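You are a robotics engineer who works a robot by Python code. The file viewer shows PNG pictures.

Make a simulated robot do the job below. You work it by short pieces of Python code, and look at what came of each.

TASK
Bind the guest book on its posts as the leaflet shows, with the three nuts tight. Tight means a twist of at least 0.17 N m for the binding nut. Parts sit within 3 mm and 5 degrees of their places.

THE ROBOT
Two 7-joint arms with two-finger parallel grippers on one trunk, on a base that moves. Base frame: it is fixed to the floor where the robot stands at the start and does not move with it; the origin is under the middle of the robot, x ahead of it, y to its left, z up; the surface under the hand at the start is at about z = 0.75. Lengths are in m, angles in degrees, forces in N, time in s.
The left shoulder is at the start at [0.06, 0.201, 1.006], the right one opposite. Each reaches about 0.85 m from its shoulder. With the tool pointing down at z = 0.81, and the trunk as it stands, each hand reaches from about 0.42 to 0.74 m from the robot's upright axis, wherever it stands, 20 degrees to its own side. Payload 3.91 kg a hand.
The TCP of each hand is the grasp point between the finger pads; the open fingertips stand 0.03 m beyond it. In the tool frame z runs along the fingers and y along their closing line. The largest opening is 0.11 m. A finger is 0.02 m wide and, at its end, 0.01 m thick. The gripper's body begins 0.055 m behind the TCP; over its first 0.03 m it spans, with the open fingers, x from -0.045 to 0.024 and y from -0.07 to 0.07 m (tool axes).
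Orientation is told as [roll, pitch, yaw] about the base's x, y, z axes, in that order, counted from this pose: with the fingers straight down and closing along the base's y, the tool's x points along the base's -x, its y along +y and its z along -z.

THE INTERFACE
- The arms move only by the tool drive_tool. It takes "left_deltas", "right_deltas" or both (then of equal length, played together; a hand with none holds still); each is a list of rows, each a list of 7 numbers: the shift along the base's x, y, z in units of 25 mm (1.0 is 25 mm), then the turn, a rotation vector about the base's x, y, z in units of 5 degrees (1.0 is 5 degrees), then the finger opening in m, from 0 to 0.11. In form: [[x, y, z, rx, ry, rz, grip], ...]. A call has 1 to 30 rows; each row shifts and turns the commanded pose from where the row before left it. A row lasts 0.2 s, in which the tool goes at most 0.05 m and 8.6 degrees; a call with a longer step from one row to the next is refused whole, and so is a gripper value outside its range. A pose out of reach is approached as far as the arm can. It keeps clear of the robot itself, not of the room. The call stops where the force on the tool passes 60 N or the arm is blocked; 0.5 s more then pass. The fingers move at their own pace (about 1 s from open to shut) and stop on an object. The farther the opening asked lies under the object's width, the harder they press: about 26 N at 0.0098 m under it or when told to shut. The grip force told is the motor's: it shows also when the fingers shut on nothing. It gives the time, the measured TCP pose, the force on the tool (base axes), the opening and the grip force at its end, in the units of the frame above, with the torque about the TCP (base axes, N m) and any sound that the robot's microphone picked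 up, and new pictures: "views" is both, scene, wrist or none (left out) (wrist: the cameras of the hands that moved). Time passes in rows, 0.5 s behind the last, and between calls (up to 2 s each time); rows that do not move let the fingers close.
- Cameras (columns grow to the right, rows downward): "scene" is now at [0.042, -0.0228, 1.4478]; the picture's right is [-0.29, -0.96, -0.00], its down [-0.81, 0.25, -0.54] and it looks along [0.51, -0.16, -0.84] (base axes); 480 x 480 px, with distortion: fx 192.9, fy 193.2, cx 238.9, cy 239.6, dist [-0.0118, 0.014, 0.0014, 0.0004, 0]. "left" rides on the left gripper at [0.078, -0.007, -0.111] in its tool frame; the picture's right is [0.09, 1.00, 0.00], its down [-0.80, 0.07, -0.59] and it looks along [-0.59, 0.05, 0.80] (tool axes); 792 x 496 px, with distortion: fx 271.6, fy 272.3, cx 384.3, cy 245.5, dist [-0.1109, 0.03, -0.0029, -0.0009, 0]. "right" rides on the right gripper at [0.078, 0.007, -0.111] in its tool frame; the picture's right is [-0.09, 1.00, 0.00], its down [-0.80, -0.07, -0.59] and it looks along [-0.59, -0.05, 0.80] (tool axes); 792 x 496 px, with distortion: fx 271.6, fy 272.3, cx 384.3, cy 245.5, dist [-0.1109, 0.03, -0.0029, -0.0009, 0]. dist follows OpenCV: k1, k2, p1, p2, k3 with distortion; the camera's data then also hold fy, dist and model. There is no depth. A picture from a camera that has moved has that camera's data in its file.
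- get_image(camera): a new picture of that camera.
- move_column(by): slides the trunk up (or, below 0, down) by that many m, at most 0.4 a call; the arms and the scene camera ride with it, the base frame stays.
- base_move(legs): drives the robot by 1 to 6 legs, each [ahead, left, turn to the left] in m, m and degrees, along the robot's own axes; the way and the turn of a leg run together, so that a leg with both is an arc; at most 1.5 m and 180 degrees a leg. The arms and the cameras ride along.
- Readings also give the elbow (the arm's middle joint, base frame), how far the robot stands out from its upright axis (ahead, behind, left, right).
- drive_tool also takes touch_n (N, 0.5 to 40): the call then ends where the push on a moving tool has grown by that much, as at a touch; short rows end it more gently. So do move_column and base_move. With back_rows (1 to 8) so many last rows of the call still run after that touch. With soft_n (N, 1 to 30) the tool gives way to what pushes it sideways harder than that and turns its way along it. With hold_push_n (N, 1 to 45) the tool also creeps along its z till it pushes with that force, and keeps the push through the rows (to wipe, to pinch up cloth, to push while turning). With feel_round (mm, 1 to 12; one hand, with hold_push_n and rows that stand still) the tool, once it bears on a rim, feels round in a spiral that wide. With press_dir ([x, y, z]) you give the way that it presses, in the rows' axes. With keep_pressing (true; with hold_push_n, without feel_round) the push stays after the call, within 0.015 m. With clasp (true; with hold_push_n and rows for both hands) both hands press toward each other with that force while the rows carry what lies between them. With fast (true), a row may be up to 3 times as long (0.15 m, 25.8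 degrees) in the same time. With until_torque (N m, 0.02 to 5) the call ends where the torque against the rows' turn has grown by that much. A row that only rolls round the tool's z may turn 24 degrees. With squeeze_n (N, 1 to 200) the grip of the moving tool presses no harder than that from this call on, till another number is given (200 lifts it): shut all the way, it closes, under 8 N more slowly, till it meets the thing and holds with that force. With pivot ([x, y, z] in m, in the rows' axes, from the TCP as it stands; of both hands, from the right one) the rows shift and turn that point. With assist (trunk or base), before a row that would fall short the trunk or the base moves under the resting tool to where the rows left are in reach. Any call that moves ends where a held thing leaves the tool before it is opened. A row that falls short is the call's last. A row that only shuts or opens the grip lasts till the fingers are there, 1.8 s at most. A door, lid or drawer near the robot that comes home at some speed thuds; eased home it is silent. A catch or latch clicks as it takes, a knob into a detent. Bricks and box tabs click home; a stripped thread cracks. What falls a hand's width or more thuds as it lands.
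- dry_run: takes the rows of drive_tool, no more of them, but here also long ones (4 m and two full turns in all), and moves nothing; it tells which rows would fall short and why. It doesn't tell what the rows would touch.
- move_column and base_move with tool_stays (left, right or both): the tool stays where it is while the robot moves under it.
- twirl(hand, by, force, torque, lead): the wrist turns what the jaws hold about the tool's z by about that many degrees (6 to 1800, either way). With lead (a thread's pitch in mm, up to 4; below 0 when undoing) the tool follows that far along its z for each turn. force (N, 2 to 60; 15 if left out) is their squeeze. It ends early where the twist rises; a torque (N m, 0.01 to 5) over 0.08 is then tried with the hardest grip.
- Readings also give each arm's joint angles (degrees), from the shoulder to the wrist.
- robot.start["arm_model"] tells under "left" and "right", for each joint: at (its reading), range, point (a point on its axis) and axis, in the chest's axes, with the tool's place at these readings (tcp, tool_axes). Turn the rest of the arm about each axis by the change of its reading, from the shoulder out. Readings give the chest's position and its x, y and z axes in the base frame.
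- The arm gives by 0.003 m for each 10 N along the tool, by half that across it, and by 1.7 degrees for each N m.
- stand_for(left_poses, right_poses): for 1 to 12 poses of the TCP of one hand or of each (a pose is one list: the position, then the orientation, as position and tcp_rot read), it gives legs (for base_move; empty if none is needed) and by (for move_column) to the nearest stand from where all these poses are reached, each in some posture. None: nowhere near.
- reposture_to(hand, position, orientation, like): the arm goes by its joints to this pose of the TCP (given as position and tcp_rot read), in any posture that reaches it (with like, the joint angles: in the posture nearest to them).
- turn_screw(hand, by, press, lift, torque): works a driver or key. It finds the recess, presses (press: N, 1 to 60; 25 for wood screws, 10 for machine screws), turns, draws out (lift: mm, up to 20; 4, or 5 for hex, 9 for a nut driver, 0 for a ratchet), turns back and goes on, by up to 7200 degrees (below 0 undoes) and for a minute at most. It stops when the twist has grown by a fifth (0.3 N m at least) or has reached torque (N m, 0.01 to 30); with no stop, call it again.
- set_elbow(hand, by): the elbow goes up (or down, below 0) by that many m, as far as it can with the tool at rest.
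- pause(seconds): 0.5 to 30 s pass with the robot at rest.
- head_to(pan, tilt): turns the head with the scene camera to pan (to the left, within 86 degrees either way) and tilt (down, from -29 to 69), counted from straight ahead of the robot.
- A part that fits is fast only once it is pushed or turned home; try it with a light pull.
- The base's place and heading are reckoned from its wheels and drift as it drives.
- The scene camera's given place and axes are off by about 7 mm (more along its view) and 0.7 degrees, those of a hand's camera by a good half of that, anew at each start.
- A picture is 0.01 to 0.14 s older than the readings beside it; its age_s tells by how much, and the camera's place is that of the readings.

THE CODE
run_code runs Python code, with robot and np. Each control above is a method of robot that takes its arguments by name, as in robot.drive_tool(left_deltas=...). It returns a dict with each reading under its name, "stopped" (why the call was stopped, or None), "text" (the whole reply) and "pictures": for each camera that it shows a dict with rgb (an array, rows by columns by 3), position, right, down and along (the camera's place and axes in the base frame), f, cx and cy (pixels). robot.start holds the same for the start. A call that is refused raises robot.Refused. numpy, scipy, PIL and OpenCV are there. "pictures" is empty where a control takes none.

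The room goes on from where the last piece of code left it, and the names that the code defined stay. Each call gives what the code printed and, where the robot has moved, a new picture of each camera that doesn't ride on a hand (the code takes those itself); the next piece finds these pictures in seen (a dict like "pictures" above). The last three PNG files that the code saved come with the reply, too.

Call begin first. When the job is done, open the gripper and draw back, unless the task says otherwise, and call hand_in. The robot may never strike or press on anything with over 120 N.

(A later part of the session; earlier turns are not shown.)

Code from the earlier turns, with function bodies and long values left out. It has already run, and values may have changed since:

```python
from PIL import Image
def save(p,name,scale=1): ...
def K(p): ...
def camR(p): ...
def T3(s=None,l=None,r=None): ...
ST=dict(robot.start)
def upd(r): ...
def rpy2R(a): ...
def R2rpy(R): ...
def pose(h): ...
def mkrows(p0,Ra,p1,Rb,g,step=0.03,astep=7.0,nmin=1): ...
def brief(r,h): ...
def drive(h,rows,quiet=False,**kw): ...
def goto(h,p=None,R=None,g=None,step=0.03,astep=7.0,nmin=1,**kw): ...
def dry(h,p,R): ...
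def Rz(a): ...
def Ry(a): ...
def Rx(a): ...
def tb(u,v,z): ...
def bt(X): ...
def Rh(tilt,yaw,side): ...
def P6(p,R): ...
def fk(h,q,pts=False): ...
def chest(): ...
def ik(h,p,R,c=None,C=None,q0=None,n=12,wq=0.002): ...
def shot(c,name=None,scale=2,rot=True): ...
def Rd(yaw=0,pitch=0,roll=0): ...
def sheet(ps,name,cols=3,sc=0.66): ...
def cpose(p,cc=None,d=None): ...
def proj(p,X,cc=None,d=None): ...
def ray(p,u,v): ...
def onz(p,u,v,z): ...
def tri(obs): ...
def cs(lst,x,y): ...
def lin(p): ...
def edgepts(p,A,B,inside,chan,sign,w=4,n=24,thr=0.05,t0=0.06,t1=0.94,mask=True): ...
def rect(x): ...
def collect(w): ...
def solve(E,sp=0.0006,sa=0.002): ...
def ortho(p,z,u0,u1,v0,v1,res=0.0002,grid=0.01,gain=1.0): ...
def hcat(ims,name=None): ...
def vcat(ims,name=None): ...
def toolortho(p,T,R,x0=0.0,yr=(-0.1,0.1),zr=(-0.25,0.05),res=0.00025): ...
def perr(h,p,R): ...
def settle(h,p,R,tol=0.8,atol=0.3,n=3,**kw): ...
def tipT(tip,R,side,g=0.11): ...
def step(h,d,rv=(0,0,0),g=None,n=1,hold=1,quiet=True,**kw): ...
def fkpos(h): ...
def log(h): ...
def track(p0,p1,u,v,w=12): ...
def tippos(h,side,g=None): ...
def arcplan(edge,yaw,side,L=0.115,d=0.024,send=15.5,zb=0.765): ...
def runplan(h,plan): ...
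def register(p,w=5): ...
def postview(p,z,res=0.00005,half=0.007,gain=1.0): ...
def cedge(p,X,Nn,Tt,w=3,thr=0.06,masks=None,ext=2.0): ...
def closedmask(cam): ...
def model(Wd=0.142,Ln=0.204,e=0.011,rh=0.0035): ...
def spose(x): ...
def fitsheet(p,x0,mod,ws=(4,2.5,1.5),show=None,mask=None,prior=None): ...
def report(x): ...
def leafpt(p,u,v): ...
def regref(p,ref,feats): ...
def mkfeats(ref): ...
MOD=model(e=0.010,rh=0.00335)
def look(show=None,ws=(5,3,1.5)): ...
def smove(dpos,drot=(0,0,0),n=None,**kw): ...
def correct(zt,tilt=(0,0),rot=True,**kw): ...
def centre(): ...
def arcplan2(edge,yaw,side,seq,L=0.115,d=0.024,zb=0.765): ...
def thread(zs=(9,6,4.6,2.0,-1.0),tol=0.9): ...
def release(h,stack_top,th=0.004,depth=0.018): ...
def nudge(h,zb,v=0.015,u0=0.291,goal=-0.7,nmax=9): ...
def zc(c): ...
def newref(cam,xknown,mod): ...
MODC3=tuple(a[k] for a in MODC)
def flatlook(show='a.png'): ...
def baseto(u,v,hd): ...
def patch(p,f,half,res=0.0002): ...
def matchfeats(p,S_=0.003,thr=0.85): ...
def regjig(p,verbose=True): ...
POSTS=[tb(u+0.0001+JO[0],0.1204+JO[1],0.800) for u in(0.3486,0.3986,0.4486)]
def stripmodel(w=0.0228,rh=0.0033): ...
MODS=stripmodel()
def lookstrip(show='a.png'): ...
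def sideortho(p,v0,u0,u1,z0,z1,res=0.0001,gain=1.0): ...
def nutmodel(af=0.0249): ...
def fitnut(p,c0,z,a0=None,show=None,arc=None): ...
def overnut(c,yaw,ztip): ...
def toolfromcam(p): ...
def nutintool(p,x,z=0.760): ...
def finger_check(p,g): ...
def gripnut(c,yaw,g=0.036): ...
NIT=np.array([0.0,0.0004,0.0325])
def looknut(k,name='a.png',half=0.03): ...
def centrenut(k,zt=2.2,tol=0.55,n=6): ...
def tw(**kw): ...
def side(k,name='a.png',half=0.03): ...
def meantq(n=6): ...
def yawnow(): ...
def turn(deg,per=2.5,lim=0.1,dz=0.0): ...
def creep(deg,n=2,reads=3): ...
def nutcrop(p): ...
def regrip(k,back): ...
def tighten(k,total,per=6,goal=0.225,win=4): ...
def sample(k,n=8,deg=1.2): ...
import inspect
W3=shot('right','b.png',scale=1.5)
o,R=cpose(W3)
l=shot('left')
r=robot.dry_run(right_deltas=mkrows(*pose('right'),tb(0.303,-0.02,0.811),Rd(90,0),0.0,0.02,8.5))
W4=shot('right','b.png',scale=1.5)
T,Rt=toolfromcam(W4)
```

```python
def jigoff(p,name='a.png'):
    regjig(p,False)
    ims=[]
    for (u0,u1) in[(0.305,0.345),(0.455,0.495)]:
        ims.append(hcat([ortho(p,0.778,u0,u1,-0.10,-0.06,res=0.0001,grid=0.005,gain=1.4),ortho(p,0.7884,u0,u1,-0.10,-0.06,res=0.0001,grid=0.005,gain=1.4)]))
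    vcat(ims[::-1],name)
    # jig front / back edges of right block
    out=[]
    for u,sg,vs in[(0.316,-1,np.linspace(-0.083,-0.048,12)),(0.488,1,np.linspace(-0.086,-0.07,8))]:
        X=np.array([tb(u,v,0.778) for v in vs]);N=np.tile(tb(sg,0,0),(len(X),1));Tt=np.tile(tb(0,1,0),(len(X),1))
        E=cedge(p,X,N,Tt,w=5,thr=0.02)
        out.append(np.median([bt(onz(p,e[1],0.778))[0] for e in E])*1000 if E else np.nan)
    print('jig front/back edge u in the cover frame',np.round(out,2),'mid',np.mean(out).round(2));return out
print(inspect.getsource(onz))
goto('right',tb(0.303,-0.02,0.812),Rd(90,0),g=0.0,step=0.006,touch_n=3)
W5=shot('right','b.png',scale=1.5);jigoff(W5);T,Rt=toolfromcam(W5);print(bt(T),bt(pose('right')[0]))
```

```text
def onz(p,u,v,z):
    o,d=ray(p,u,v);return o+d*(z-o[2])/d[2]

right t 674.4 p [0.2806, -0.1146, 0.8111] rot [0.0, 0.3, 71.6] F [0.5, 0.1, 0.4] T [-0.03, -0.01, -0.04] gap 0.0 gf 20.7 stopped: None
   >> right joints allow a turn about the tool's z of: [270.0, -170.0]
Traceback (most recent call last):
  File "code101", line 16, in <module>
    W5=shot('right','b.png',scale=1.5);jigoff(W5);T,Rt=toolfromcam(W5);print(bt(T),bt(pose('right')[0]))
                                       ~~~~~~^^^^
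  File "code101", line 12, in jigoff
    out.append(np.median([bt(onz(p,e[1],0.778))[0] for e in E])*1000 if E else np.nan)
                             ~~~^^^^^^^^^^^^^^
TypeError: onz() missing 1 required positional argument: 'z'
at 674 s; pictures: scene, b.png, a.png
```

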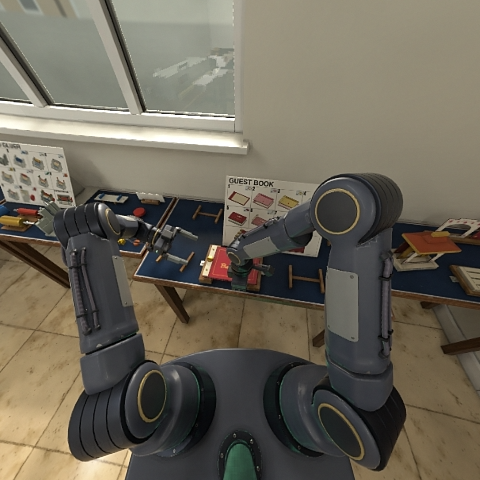

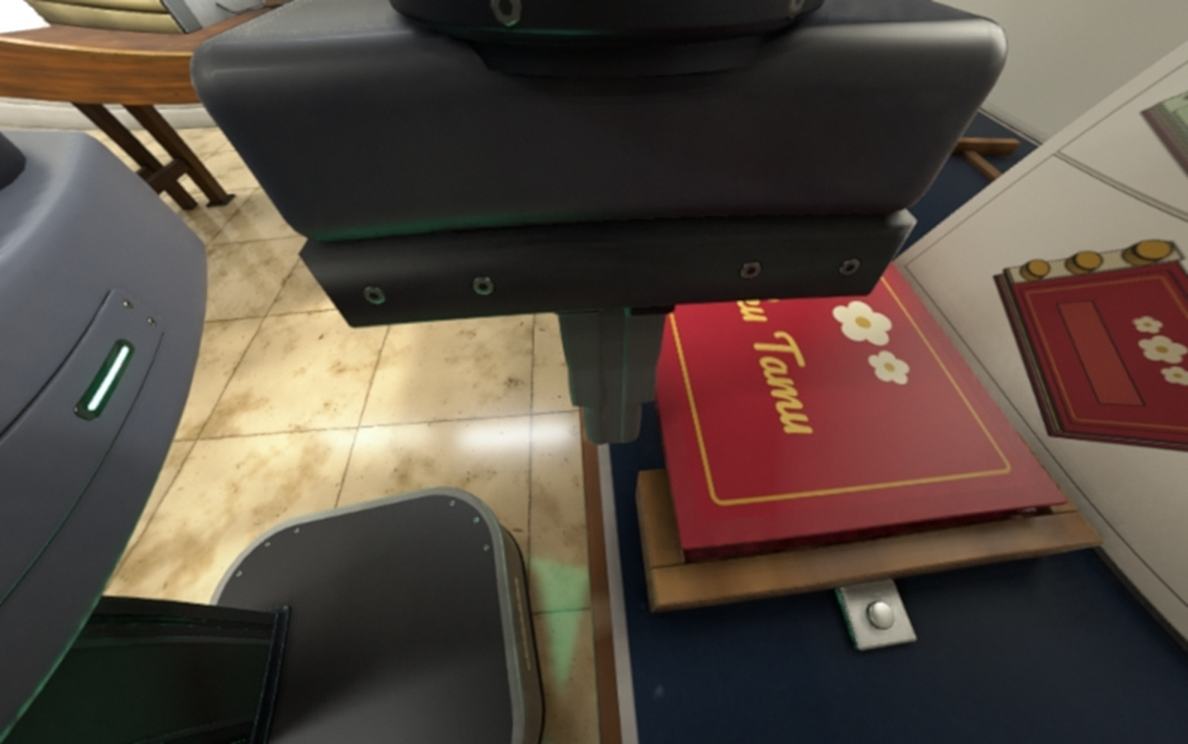

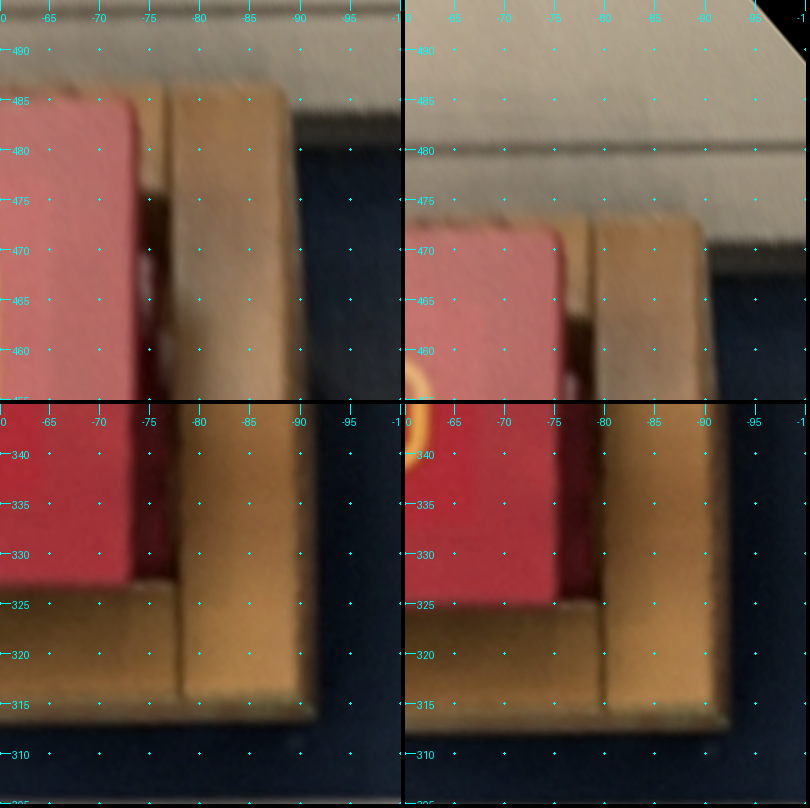

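```python
def jigoff(p,name='a.png'):
    n=regjig(p,False)
    hcat([ortho(p,0.778,0.305,0.345,-0.10,-0.04,res=0.0001,grid=0.005,gain=1.4),ortho(p,0.7884,0.305,0.345,-0.10,-0.04,res=0.0001,grid=0.005,gain=1.4)],name)
    vs=np.linspace(-0.083,-0.048,16);X=np.array([tb(0.3125,v,0.778) for v in vs]);N=np.tile(tb(-1,0,0),(len(X),1));Tt=np.tile(tb(0,1,0),(len(X),1))
    E=cedge(p,X,N,Tt,w=7,thr=0.02)
    e=np.median([bt(onz(p,*e[1],0.778))[0] for e in E])*1000
    T,Rt=toolfromcam(p)
    print(n,'jig front silhouette u in cover frame %.2f'%e,'tool in cover frame',(bt(T)*1000).round(1),'read',(bt(pose('right')[0])*1000).round(1),'F',bt(np.array(ST['right_ft_force'])).round(1));return e
e0=jigoff(W5)
step('right',(14,0,0),n=14,hold=0,touch_n=3,quiet=False)
W6=shot('right','b.png',scale=1.5);jigoff(W6)
```

```text
8 jig front silhouette u in cover frame 313.53 tool in cover frame [306.9 -22.8 810.6] read [302.4 -21.1 811.1] F [0.4 0.3 0.4]
right t 677.7 p [0.2914, -0.1182, 0.8117] rot [0.0, 0.3, 71.6] F [-0.2, 0.3, -0.8] T [-0.02, 0.02, 0.0] gap 0.0 gf 20.4 stopped: stopped in row 14 (right hand): the force on the tool changed by as much as was asked; the commanded pose now lies on the row's line, as far along as the tool got
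   >> right joints allow a turn about the tool's z of: [270.0, -170.0] | stopped in row 14 (right hand): the force on the tool changed by as much as was asked; the commanded pose now lies on the row's line, as far along as the tool got
8 jig front silhouette u in cover frame 313.41 tool in cover frame [316.1 -22.7 811.8] read [313.7 -21.2 811.7] F [-0.3  0.2 -0.8]
at 678 s; pictures: scene, b.png, a.png
```

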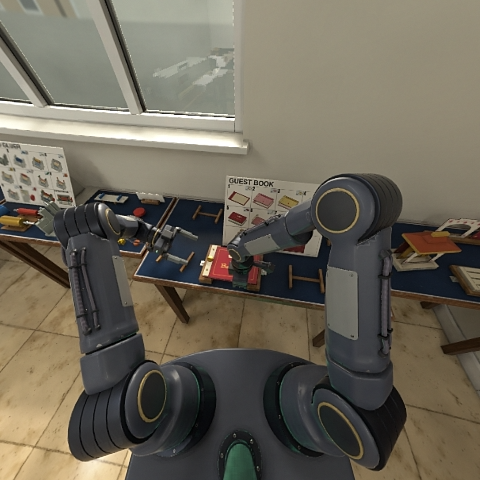

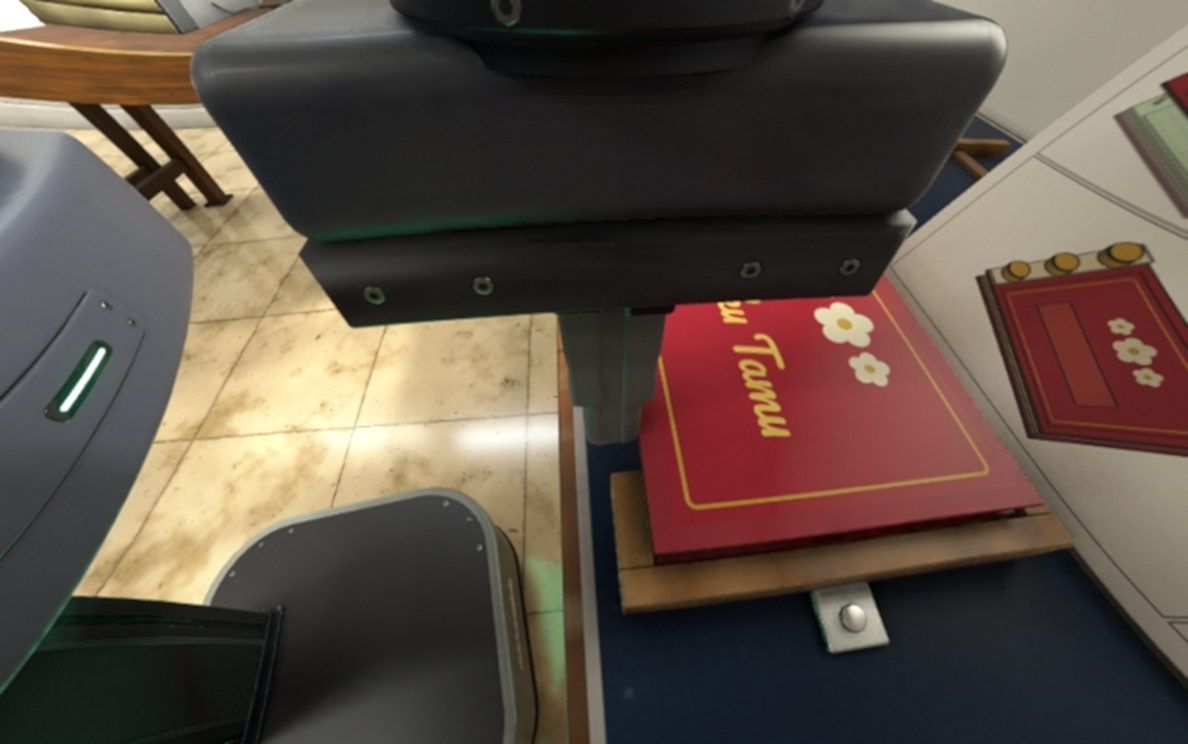

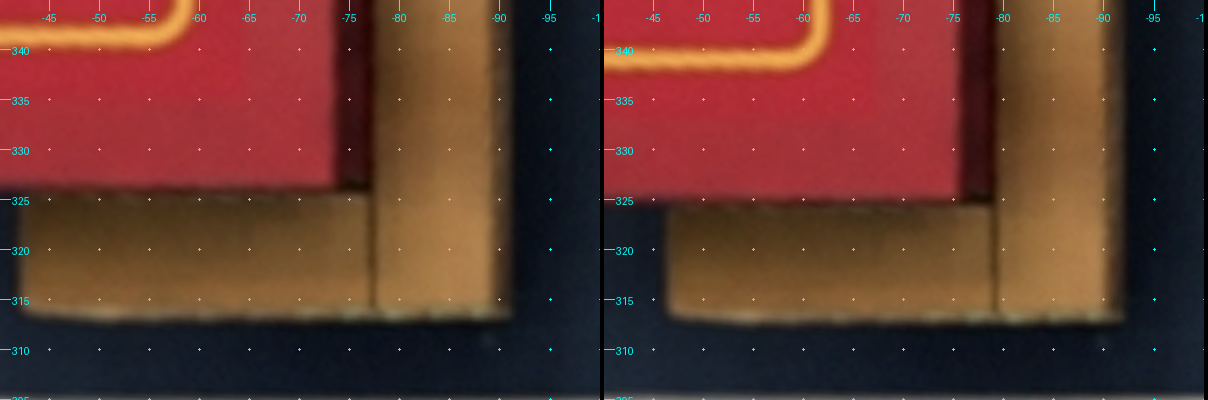

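```python
step('right',(2.0,0,0),n=5,hold=2,touch_n=6,quiet=False)
W7=shot('right');jigoff(W7,'c.png')
step('right',(-6,0,0),n=3)
W8=shot('right');jigoff(W8,'c.png')
```

```text
right t 679.3 p [0.2916, -0.1186, 0.8127] rot [0.0, 0.2, 71.6] F [-2.9, 1.5, 1.2] T [0.06, 0.01, -0.01] gap 0.0 gf 20.8 stopped: None
   >> right joints allow a turn about the tool's z of: [270.0, -170.0]
8 jig front silhouette u in cover frame 313.14 tool in cover frame [316.5 -22.4 811.7] read [314.1 -21.5 812.7] F [-3.2  0.5  1.2]
8 jig front silhouette u in cover frame 312.11 tool in cover frame [311.1 -22.  811.1] read [309.9 -20.3 810.2] F [-0.8  0.8  0.6]
at 680 s; pictures: scene, c.png
```

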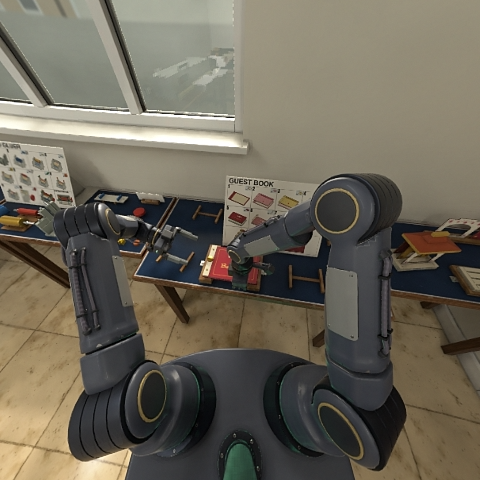

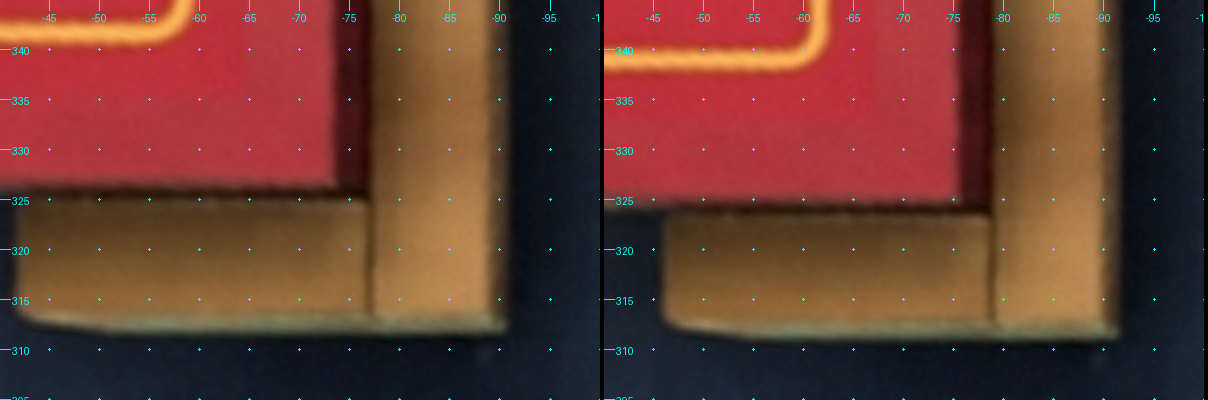

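```python
goto('right',tb(0.305,-0.025,0.87),Rd(90,0),g=0.0,quiet=True)
def rightview(name='a.png'):
    goto('right',tb(0.39,-0.05,0.875),Rd(90,-55),g=0.11,quiet=True)
    goto('right',tb(0.402,-0.045,0.838),Rd(90,-55),g=0.11,step=0.01,touch_n=4,quiet=True)
    p=shot('right');l=shot('left');print(bt(cpose(p)[0]),bt(cpose(l)[0]))
    vcat([sideortho(p,-0.0725,0.305,0.495,0.765,0.80,res=0.00012,gain=1.8),sideortho(l,0.133,0.305,0.495,0.765,0.805,res=0.00012,gain=1.4)],name);return p,l
W9,L9=rightview()
```

```text
[ 0.3959 -0.1885  0.8351] [0.3965 0.3439 0.8218]
at 687 s; pictures: scene, a.png
```

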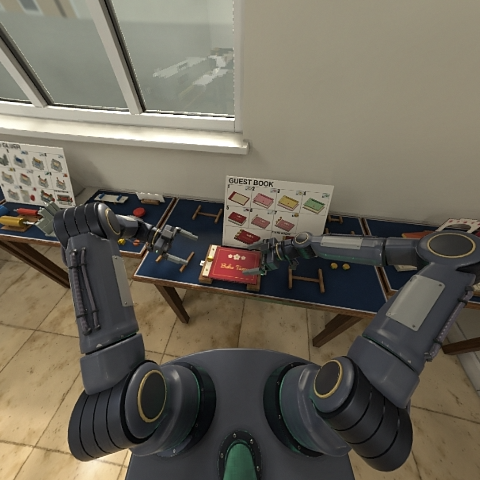

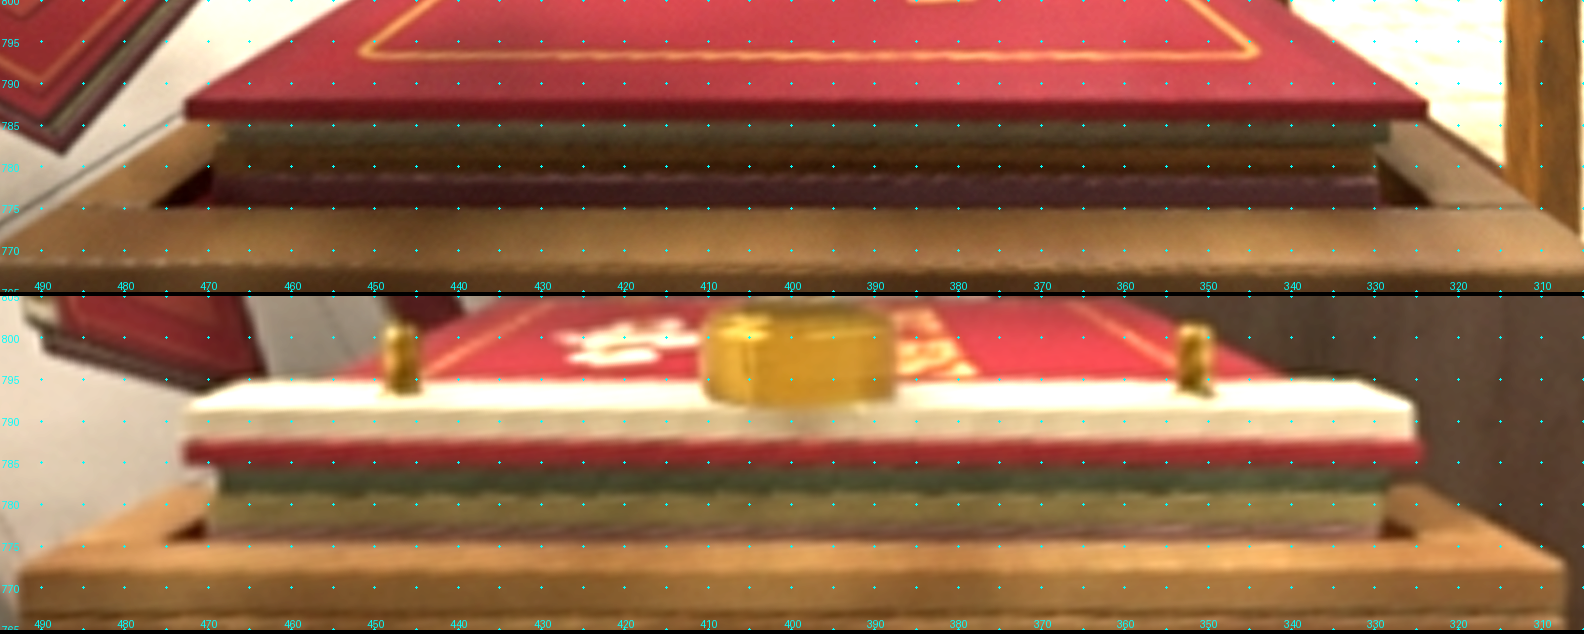

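```python
def tofront():
    goto('right',tb(0.39,-0.05,0.87),Rd(90,-55),g=0.11,quiet=True)
    goto('right',tb(0.33,-0.022,0.87),Rd(90,0),g=0.0,quiet=True)
    goto('right',tb(0.305,-0.02,0.845),Rd(90,0),g=0.0,step=0.015,quiet=True)
    goto('right',tb(0.305,-0.02,0.812),Rd(90,0),g=0.0,step=0.006,touch_n=3,quiet=True)
tofront()
W=shot('right');jigoff(W,'c.png')
step('right',(13,0,0),n=16,hold=0,touch_n=3,quiet=False)
W=shot('right');jigoff(W,'c.png')
```

```text
8 jig front silhouette u in cover frame 311.79 tool in cover frame [308.2 -20.7 810.8] read [307.1 -19.1 810.9] F [1.1 0.9 0.1]
right t 696.5 p [0.2927, -0.1189, 0.8095] rot [0.0, -0.2, 72.0] F [0.4, 0.5, -0.4] T [0.01, 0.01, -0.02] gap 0.0001 gf 19.0 stopped: stopped in row 11 (right hand): the force on the tool changed by as much as was asked; the commanded pose now lies on the row's line, as far along as the tool got
   >> right joints allow a turn about the tool's z of: [270.0, -170.0] | stopped in row 11 (right hand): the force on the tool changed by as much as was asked; the commanded pose now lies on the row's line, as far along as the tool got
8 jig front silhouette u in cover frame 312.67 tool in cover frame [316.5 -22.5 809.3] read [315.2 -21.4 809.5] F [ 0.2  0.6 -0.4]
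at 696 s; pictures: scene, c.png
```

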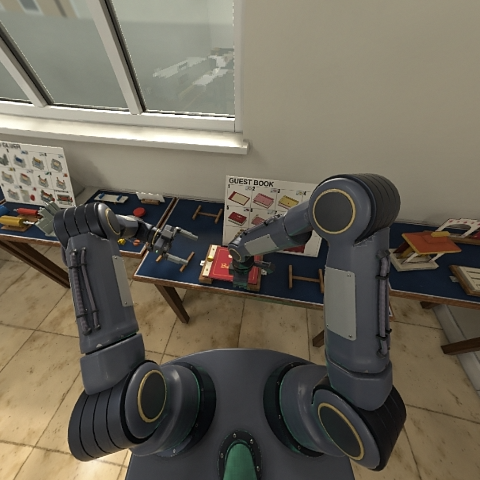

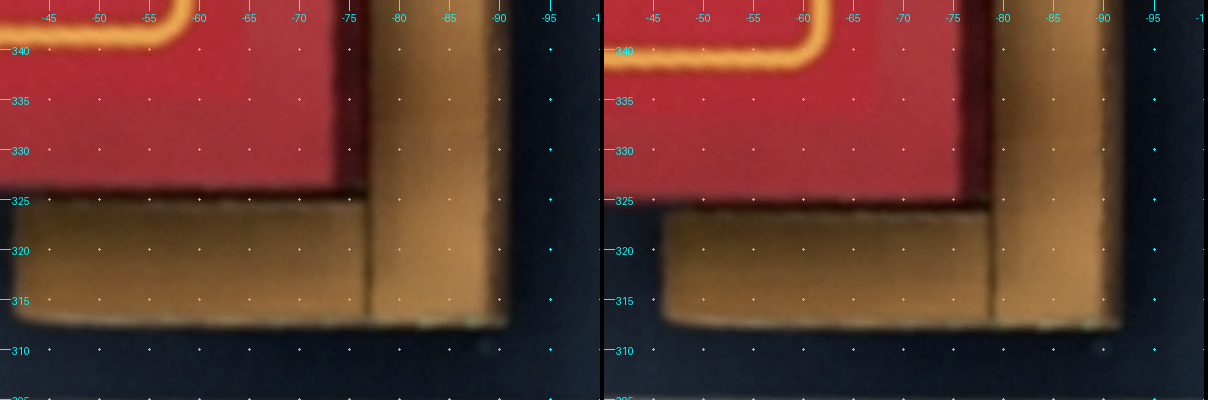

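```python
for i in range(4):
    step('right',(1.2,0,0),n=3,hold=2,touch_n=8)
    W=shot('right');e=jigoff(W,'c.png')
    if e<311.5 or np.linalg.norm(ST['right_ft_force'])>8:break
```

```text
8 jig front silhouette u in cover frame 312.45 tool in cover frame [316.8 -22.5 809.7] read [315.1 -21.5 808. ] F [-4.2 -0.2 -1.6]
8 jig front silhouette u in cover frame 311.99 tool in cover frame [316.8 -22.4 809.7] read [314.8 -20.8 810.2] F [-3.2 -0.7 -0.2]
8 jig front silhouette u in cover frame 311.59 tool in cover frame [317.  -22.3 809.5] read [316.3 -21.2 809.6] F [-5.7 -0.8  3.3]
8 jig front silhouette u in cover frame 311.17 tool in cover frame [317.1 -22.3 809.6] read [317.6 -21.  810.1] F [-7.4 -3.9  1.3]
at 701 s; pictures: scene, c.png
```

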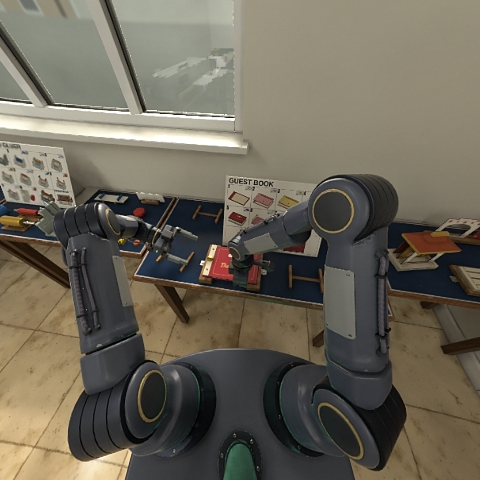

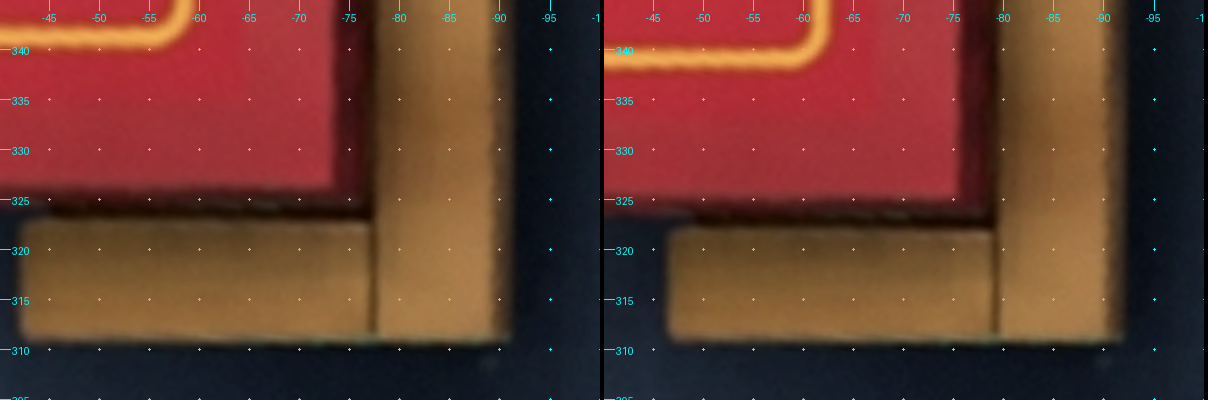

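```python
step('right',(-8,0,0),n=3)
W=shot('right');e=jigoff(W,'c.png')
goto('right',tb(0.305,-0.025,0.87),Rd(90,0),g=0.0,quiet=True)
W10,L10=rightview()
```

```text
8 jig front silhouette u in cover frame 310.36 tool in cover frame [312.5 -21.5 810.6] read [312.5 -20.3 809.6] F [ 0.2 -0.3  0.2]
[ 0.3949 -0.1885  0.8374] [0.3965 0.3439 0.8218]
at 707 s; pictures: scene, c.png, a.png
```

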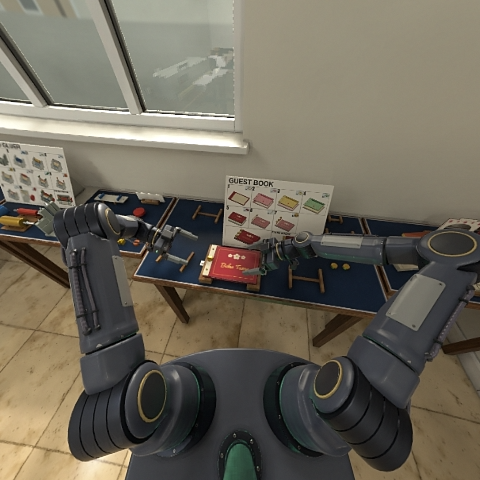

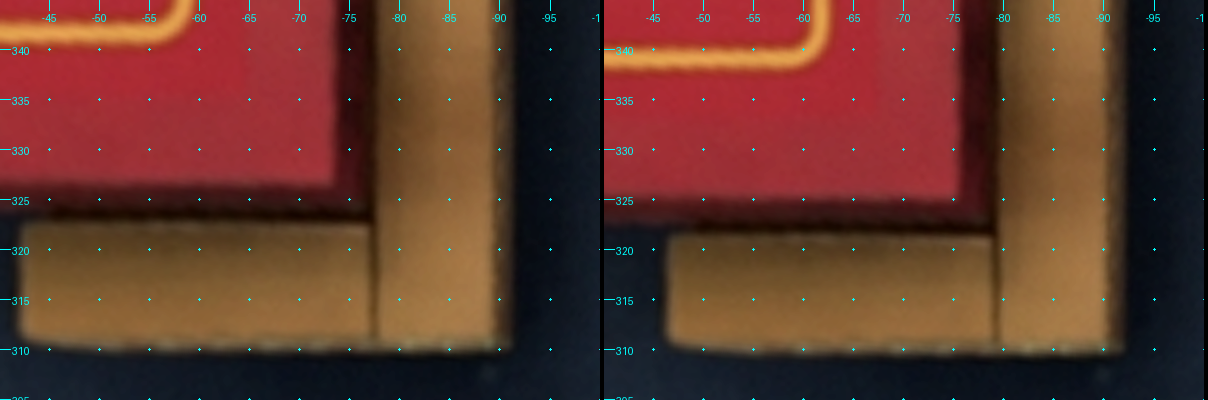

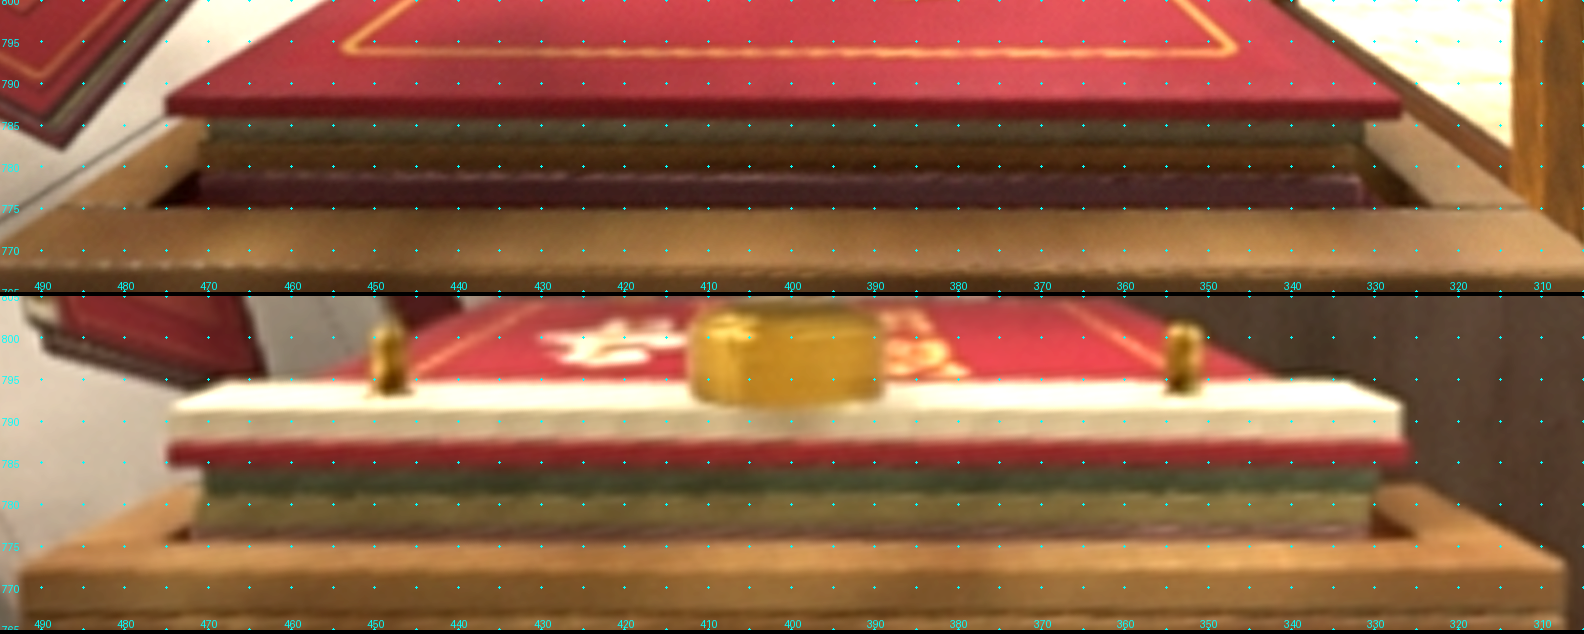

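```python
goto('right',tb(0.39,-0.05,0.875),Rd(90,-55),g=0.11,quiet=True)
goto('right',tb(0.40,0.0,0.88),Rd(90,0),g=0.11,quiet=True)
goto('right',tb(0.43,0.06,0.88),Rd(0),g=0.08,quiet=True)
goto('right',tb(0.44,0.105,0.865),Rd(0),g=0.08,touch_n=5)
W11=shot('right','b.png',scale=1.5);regjig(W11)
vcat([postview(W11,0.800,res=0.00004,half=0.009),postview(W11,0.7922,res=0.00004,half=0.009)],'a.png')
T,Rt=toolfromcam(W11);print(bt(T),bt(pose('right')[0]))
```

```text
right t 716.0 p [0.4485, -0.0383, 0.8623] rot [-0.1, -0.4, -18.1] F [-0.4, -0.9, 0.4] T [0.03, -0.02, 0.01] gap 0.0802 gf 0.1 stopped: None
   >> right joints allow a turn about the tool's z of: [150.0, -240.0]
  regjig [0, 1, 2, 3, 4, 5, 6, 7, 8, 9, 10, 13, 14, 15, 16, 17] res 0.04 [-3.5 -0.1 -0.4 -0.  -1.   9. ]
[0.4376 0.1    0.8636] [0.438  0.1039 0.8623]
at 716 s; pictures: scene, b.png, a.png
```

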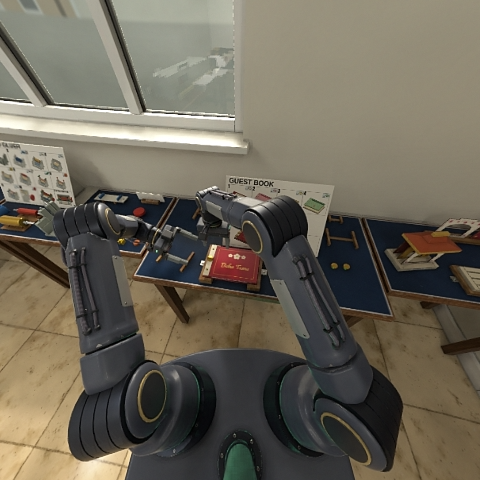

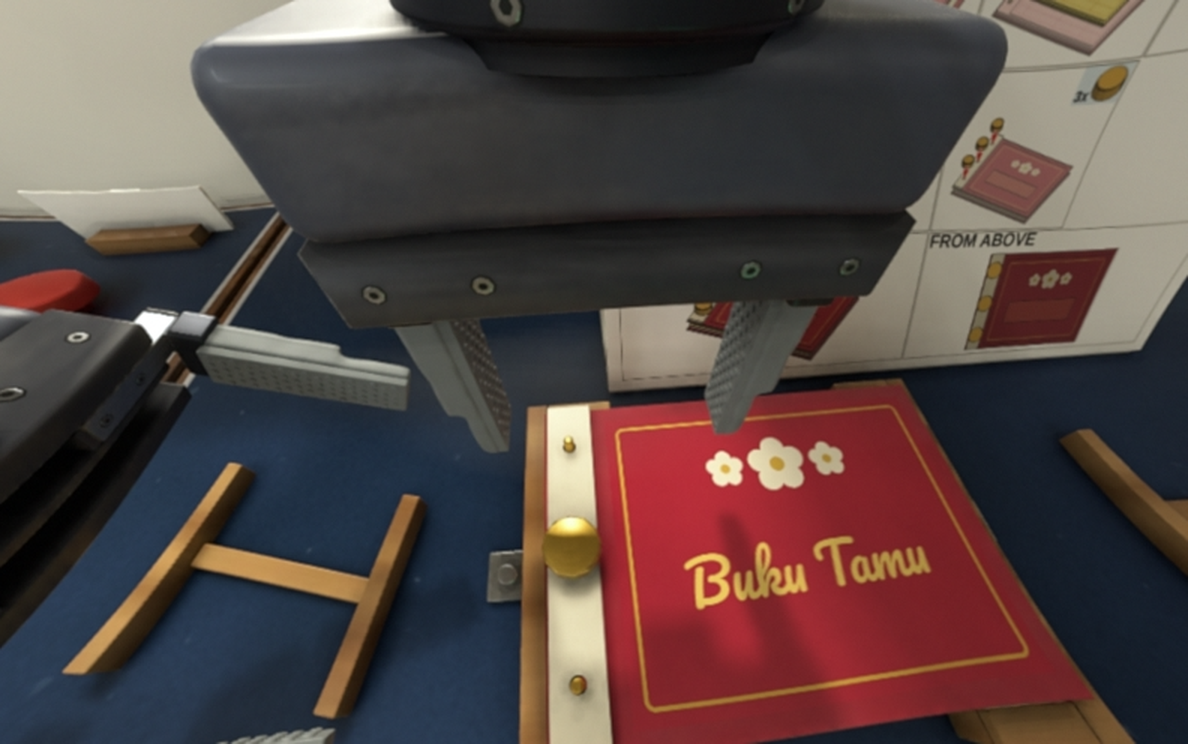

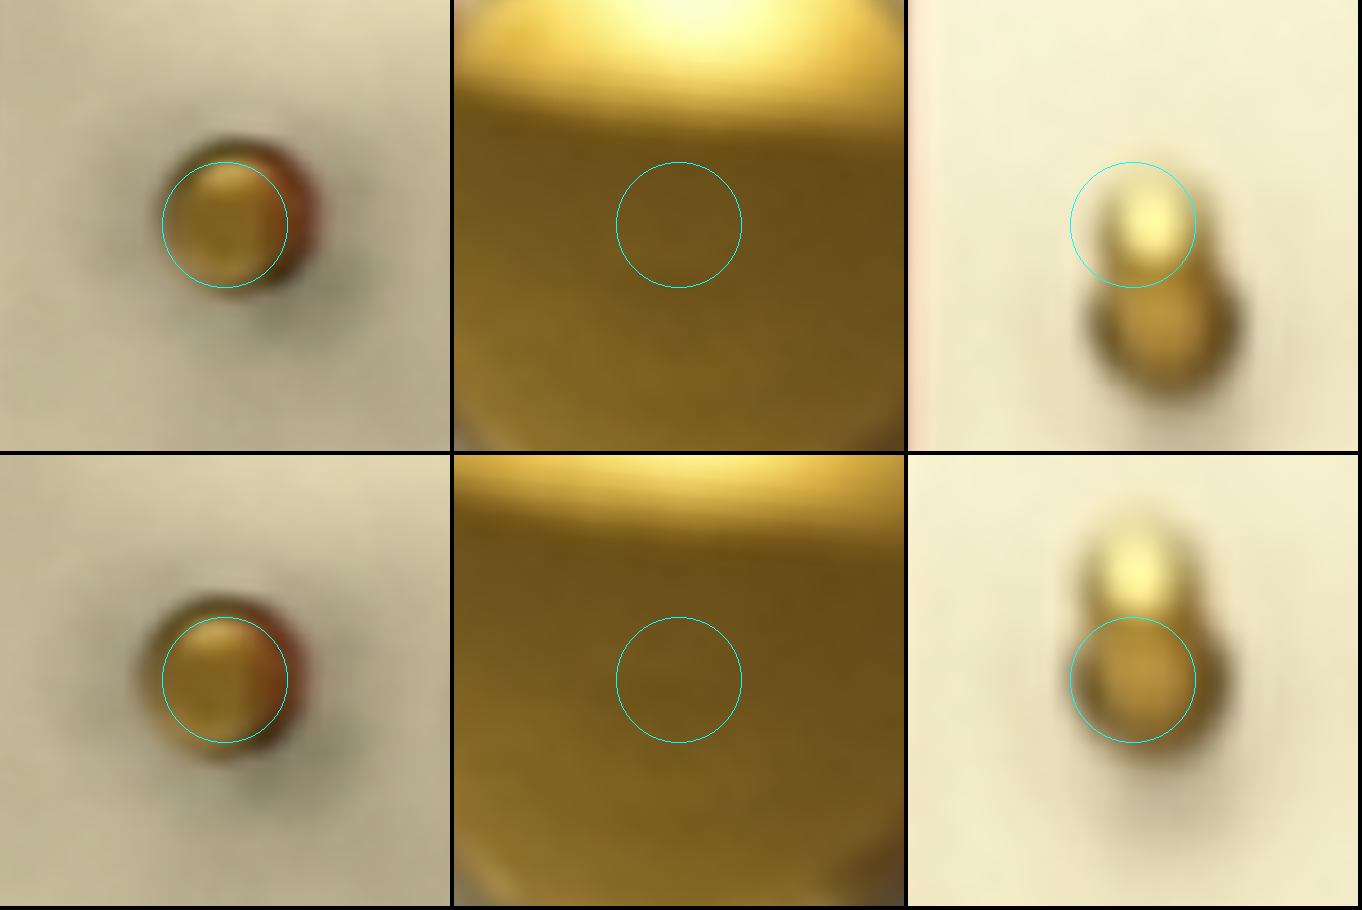

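```python
POSTS[2]=POSTS[2]+tb(0,-0.0008,0)
goto('right',tb(0.43,0.05,0.885),Rd(0),g=0.04,quiet=True)
goto('right',tb(0.43,-0.37,0.885),Rd(-8.5),g=0.04,quiet=True)
goto('right',tb(0.46,-0.386,0.85),Rd(-8.5),g=0.04,step=0.015,touch_n=4)
N5=shot('right','b.png',scale=1.5)
for c in[(0.4771,-0.3862),(0.4812,-0.4353)]:print(fitnut(N5,c,0.760))
ortho(N5,0.760,0.43,0.53,-0.48,-0.34,res=0.00012,gain=1.3).save('a.png')
```

```text
right t 722.7 p [0.3169, -0.5095, 0.8531] rot [0.3, -0.3, -26.7] F [-0.3, -0.6, -0.2] T [0.01, -0.01, 0.0] gap 0.0402 gf 0.1 stopped: None
   >> right joints allow a turn about the tool's z of: [220.0, -190.0]
(array([ 0.4775, -0.3858, -7.64  , -0.0002]), np.float64(0.08848636062345994), 21)
(array([ 0.4815, -0.4346, -7.53  , -0.    ]), np.float64(0.20412228554721157), 13)
at 723 s; pictures: scene, b.png, a.png
```

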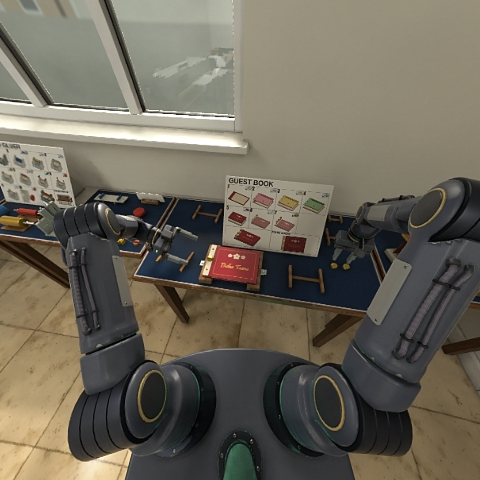

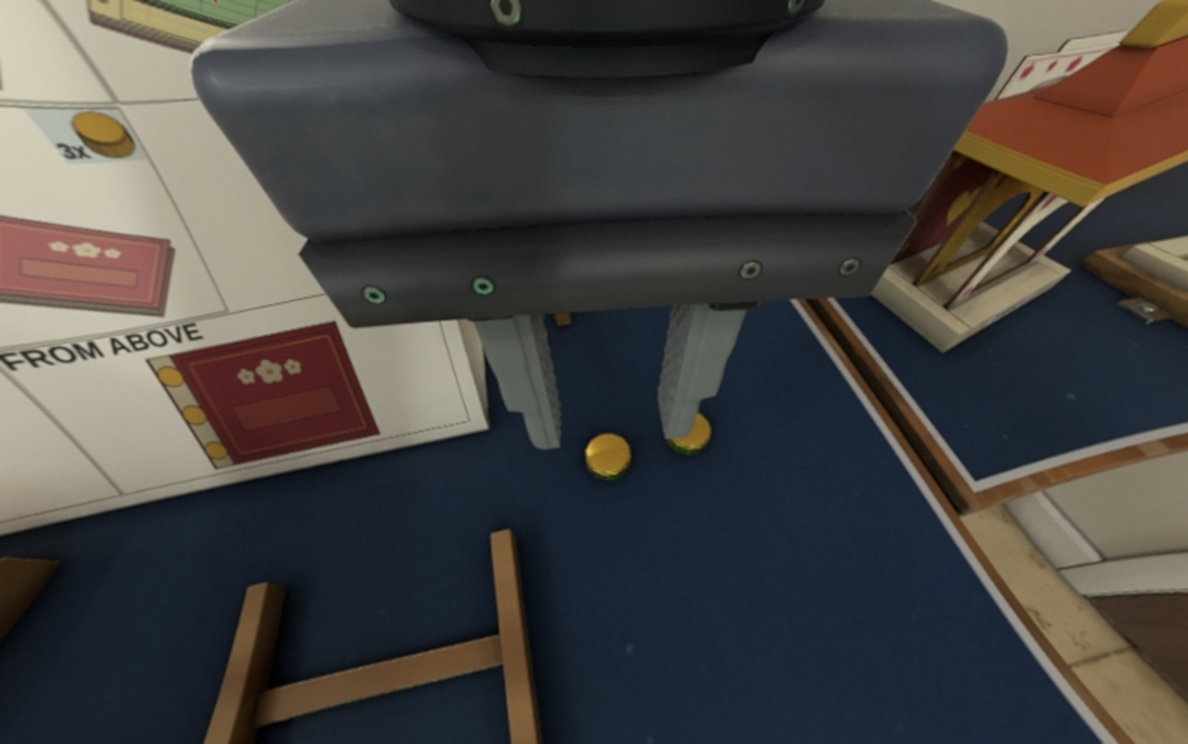

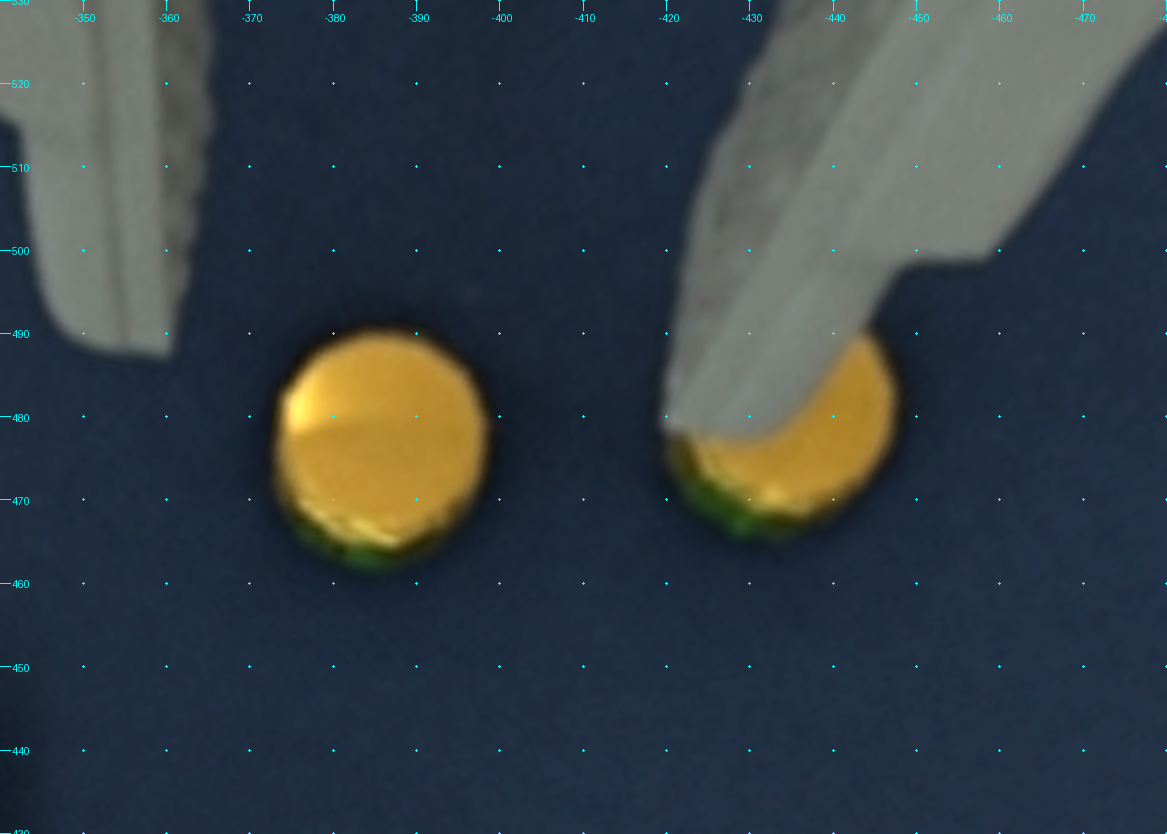

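```python
cA=(0.4775,-0.3858)
goto('right',tb(cA[0],cA[1],0.772+0.0295),Rd(-8),g=0.036,step=0.008,touch_n=3)
p=shot('right','b.png',scale=1.5);x,cost,n=fitnut(p,cA,0.760);print(x,cost,n,(nutintool(p,x)*1000).round(1),bt(pose('right')[0]))
```

```text
right t 725.4 p [0.3302, -0.5169, 0.8033] rot [-0.2, -0.3, -26.4] F [-0.5, -0.2, 0.6] T [-0.01, 0.03, 0.0] gap 0.0361 gf 0.1 stopped: None
   >> right joints allow a turn about the tool's z of: [220.0, -200.0]
[  0.4773  -0.3867 -13.1491  -0.0003] 0.2948249657614858 21 [-1.5  1.9 43.5] [ 0.4753 -0.3877  0.8033]
at 725 s; pictures: scene, b.png
```

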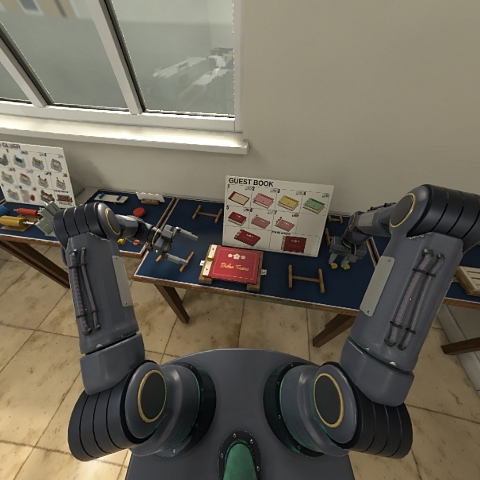

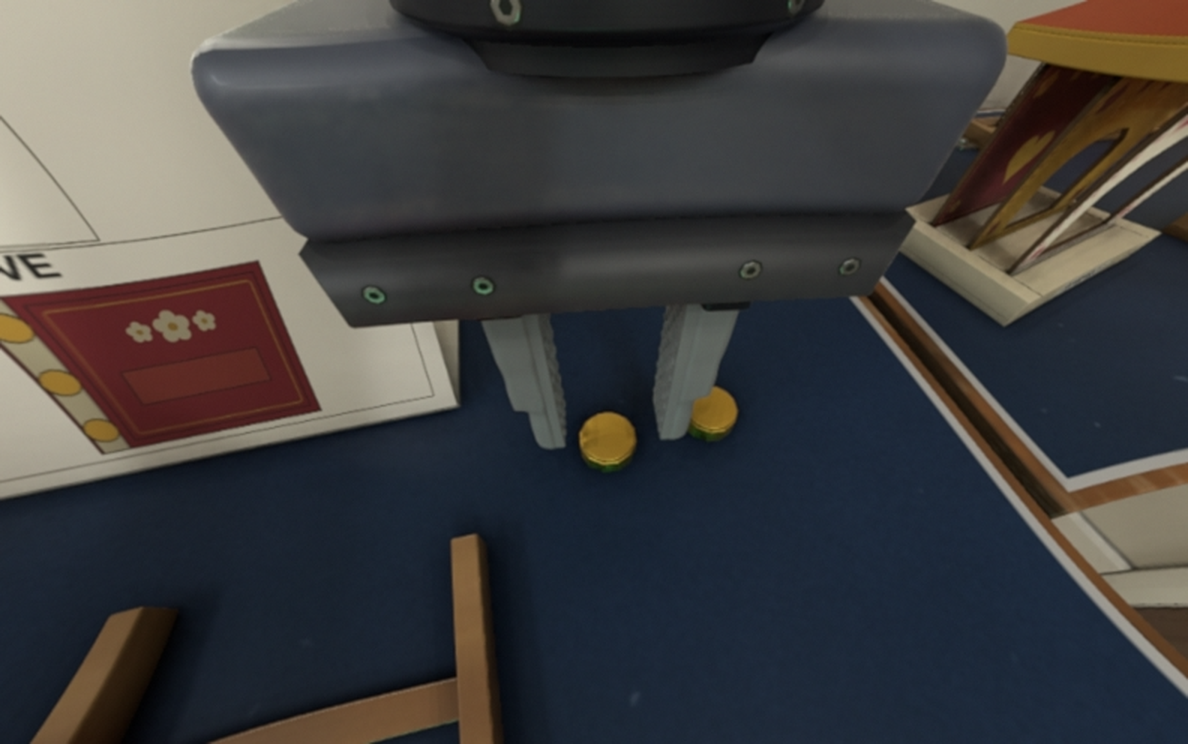

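```python
PN,EN=gripnut((0.4775,-0.3862),-8.5,g=0.035)
Image.fromarray(PN['rgb']).rotate(180).crop((300,170,520,370)).resize((1100,1000),Image.LANCZOS).save('a.png')
print(NIT)
```

```text
nut [ 0.478  -0.3858 -9.3911 -0.0004] 0.2 21 in tool [ 0.41 -1.05 24.39] z 0.7844 0.7839
nut [ 0.4778 -0.3867 -6.5882 -0.0003] 0.32 21 in tool [ 0.9   0.36 21.68] z 0.7817 0.7822
nut [ 0.4779 -0.3873 -7.4286 -0.0005] 0.27 21 in tool [-1.17 -0.38 22.04] z 0.782 0.7814
nut [ 0.4775 -0.3867 -8.5745 -0.0005] 0.22 21 in tool [-0.09 -0.41 22.08] z 0.7821 0.7821
right t 731.8 p [0.3333, -0.5168, 0.7832] rot [0.2, 0.5, -27.1] F [0.5, 0.3, 0.3] T [0.0, 0.02, 0.02] gap 0.0226 gf 26.3 stopped: None
   >> right joints allow a turn about the tool's z of: [220.0, -200.0]
held [ 0.4768 -0.3847 11.8853 -0.    ] 0.53 14 in tool [ 1.27  0.48 22.08]
[0.     0.0004 0.0325]
at 732 s; pictures: scene, a.png
```

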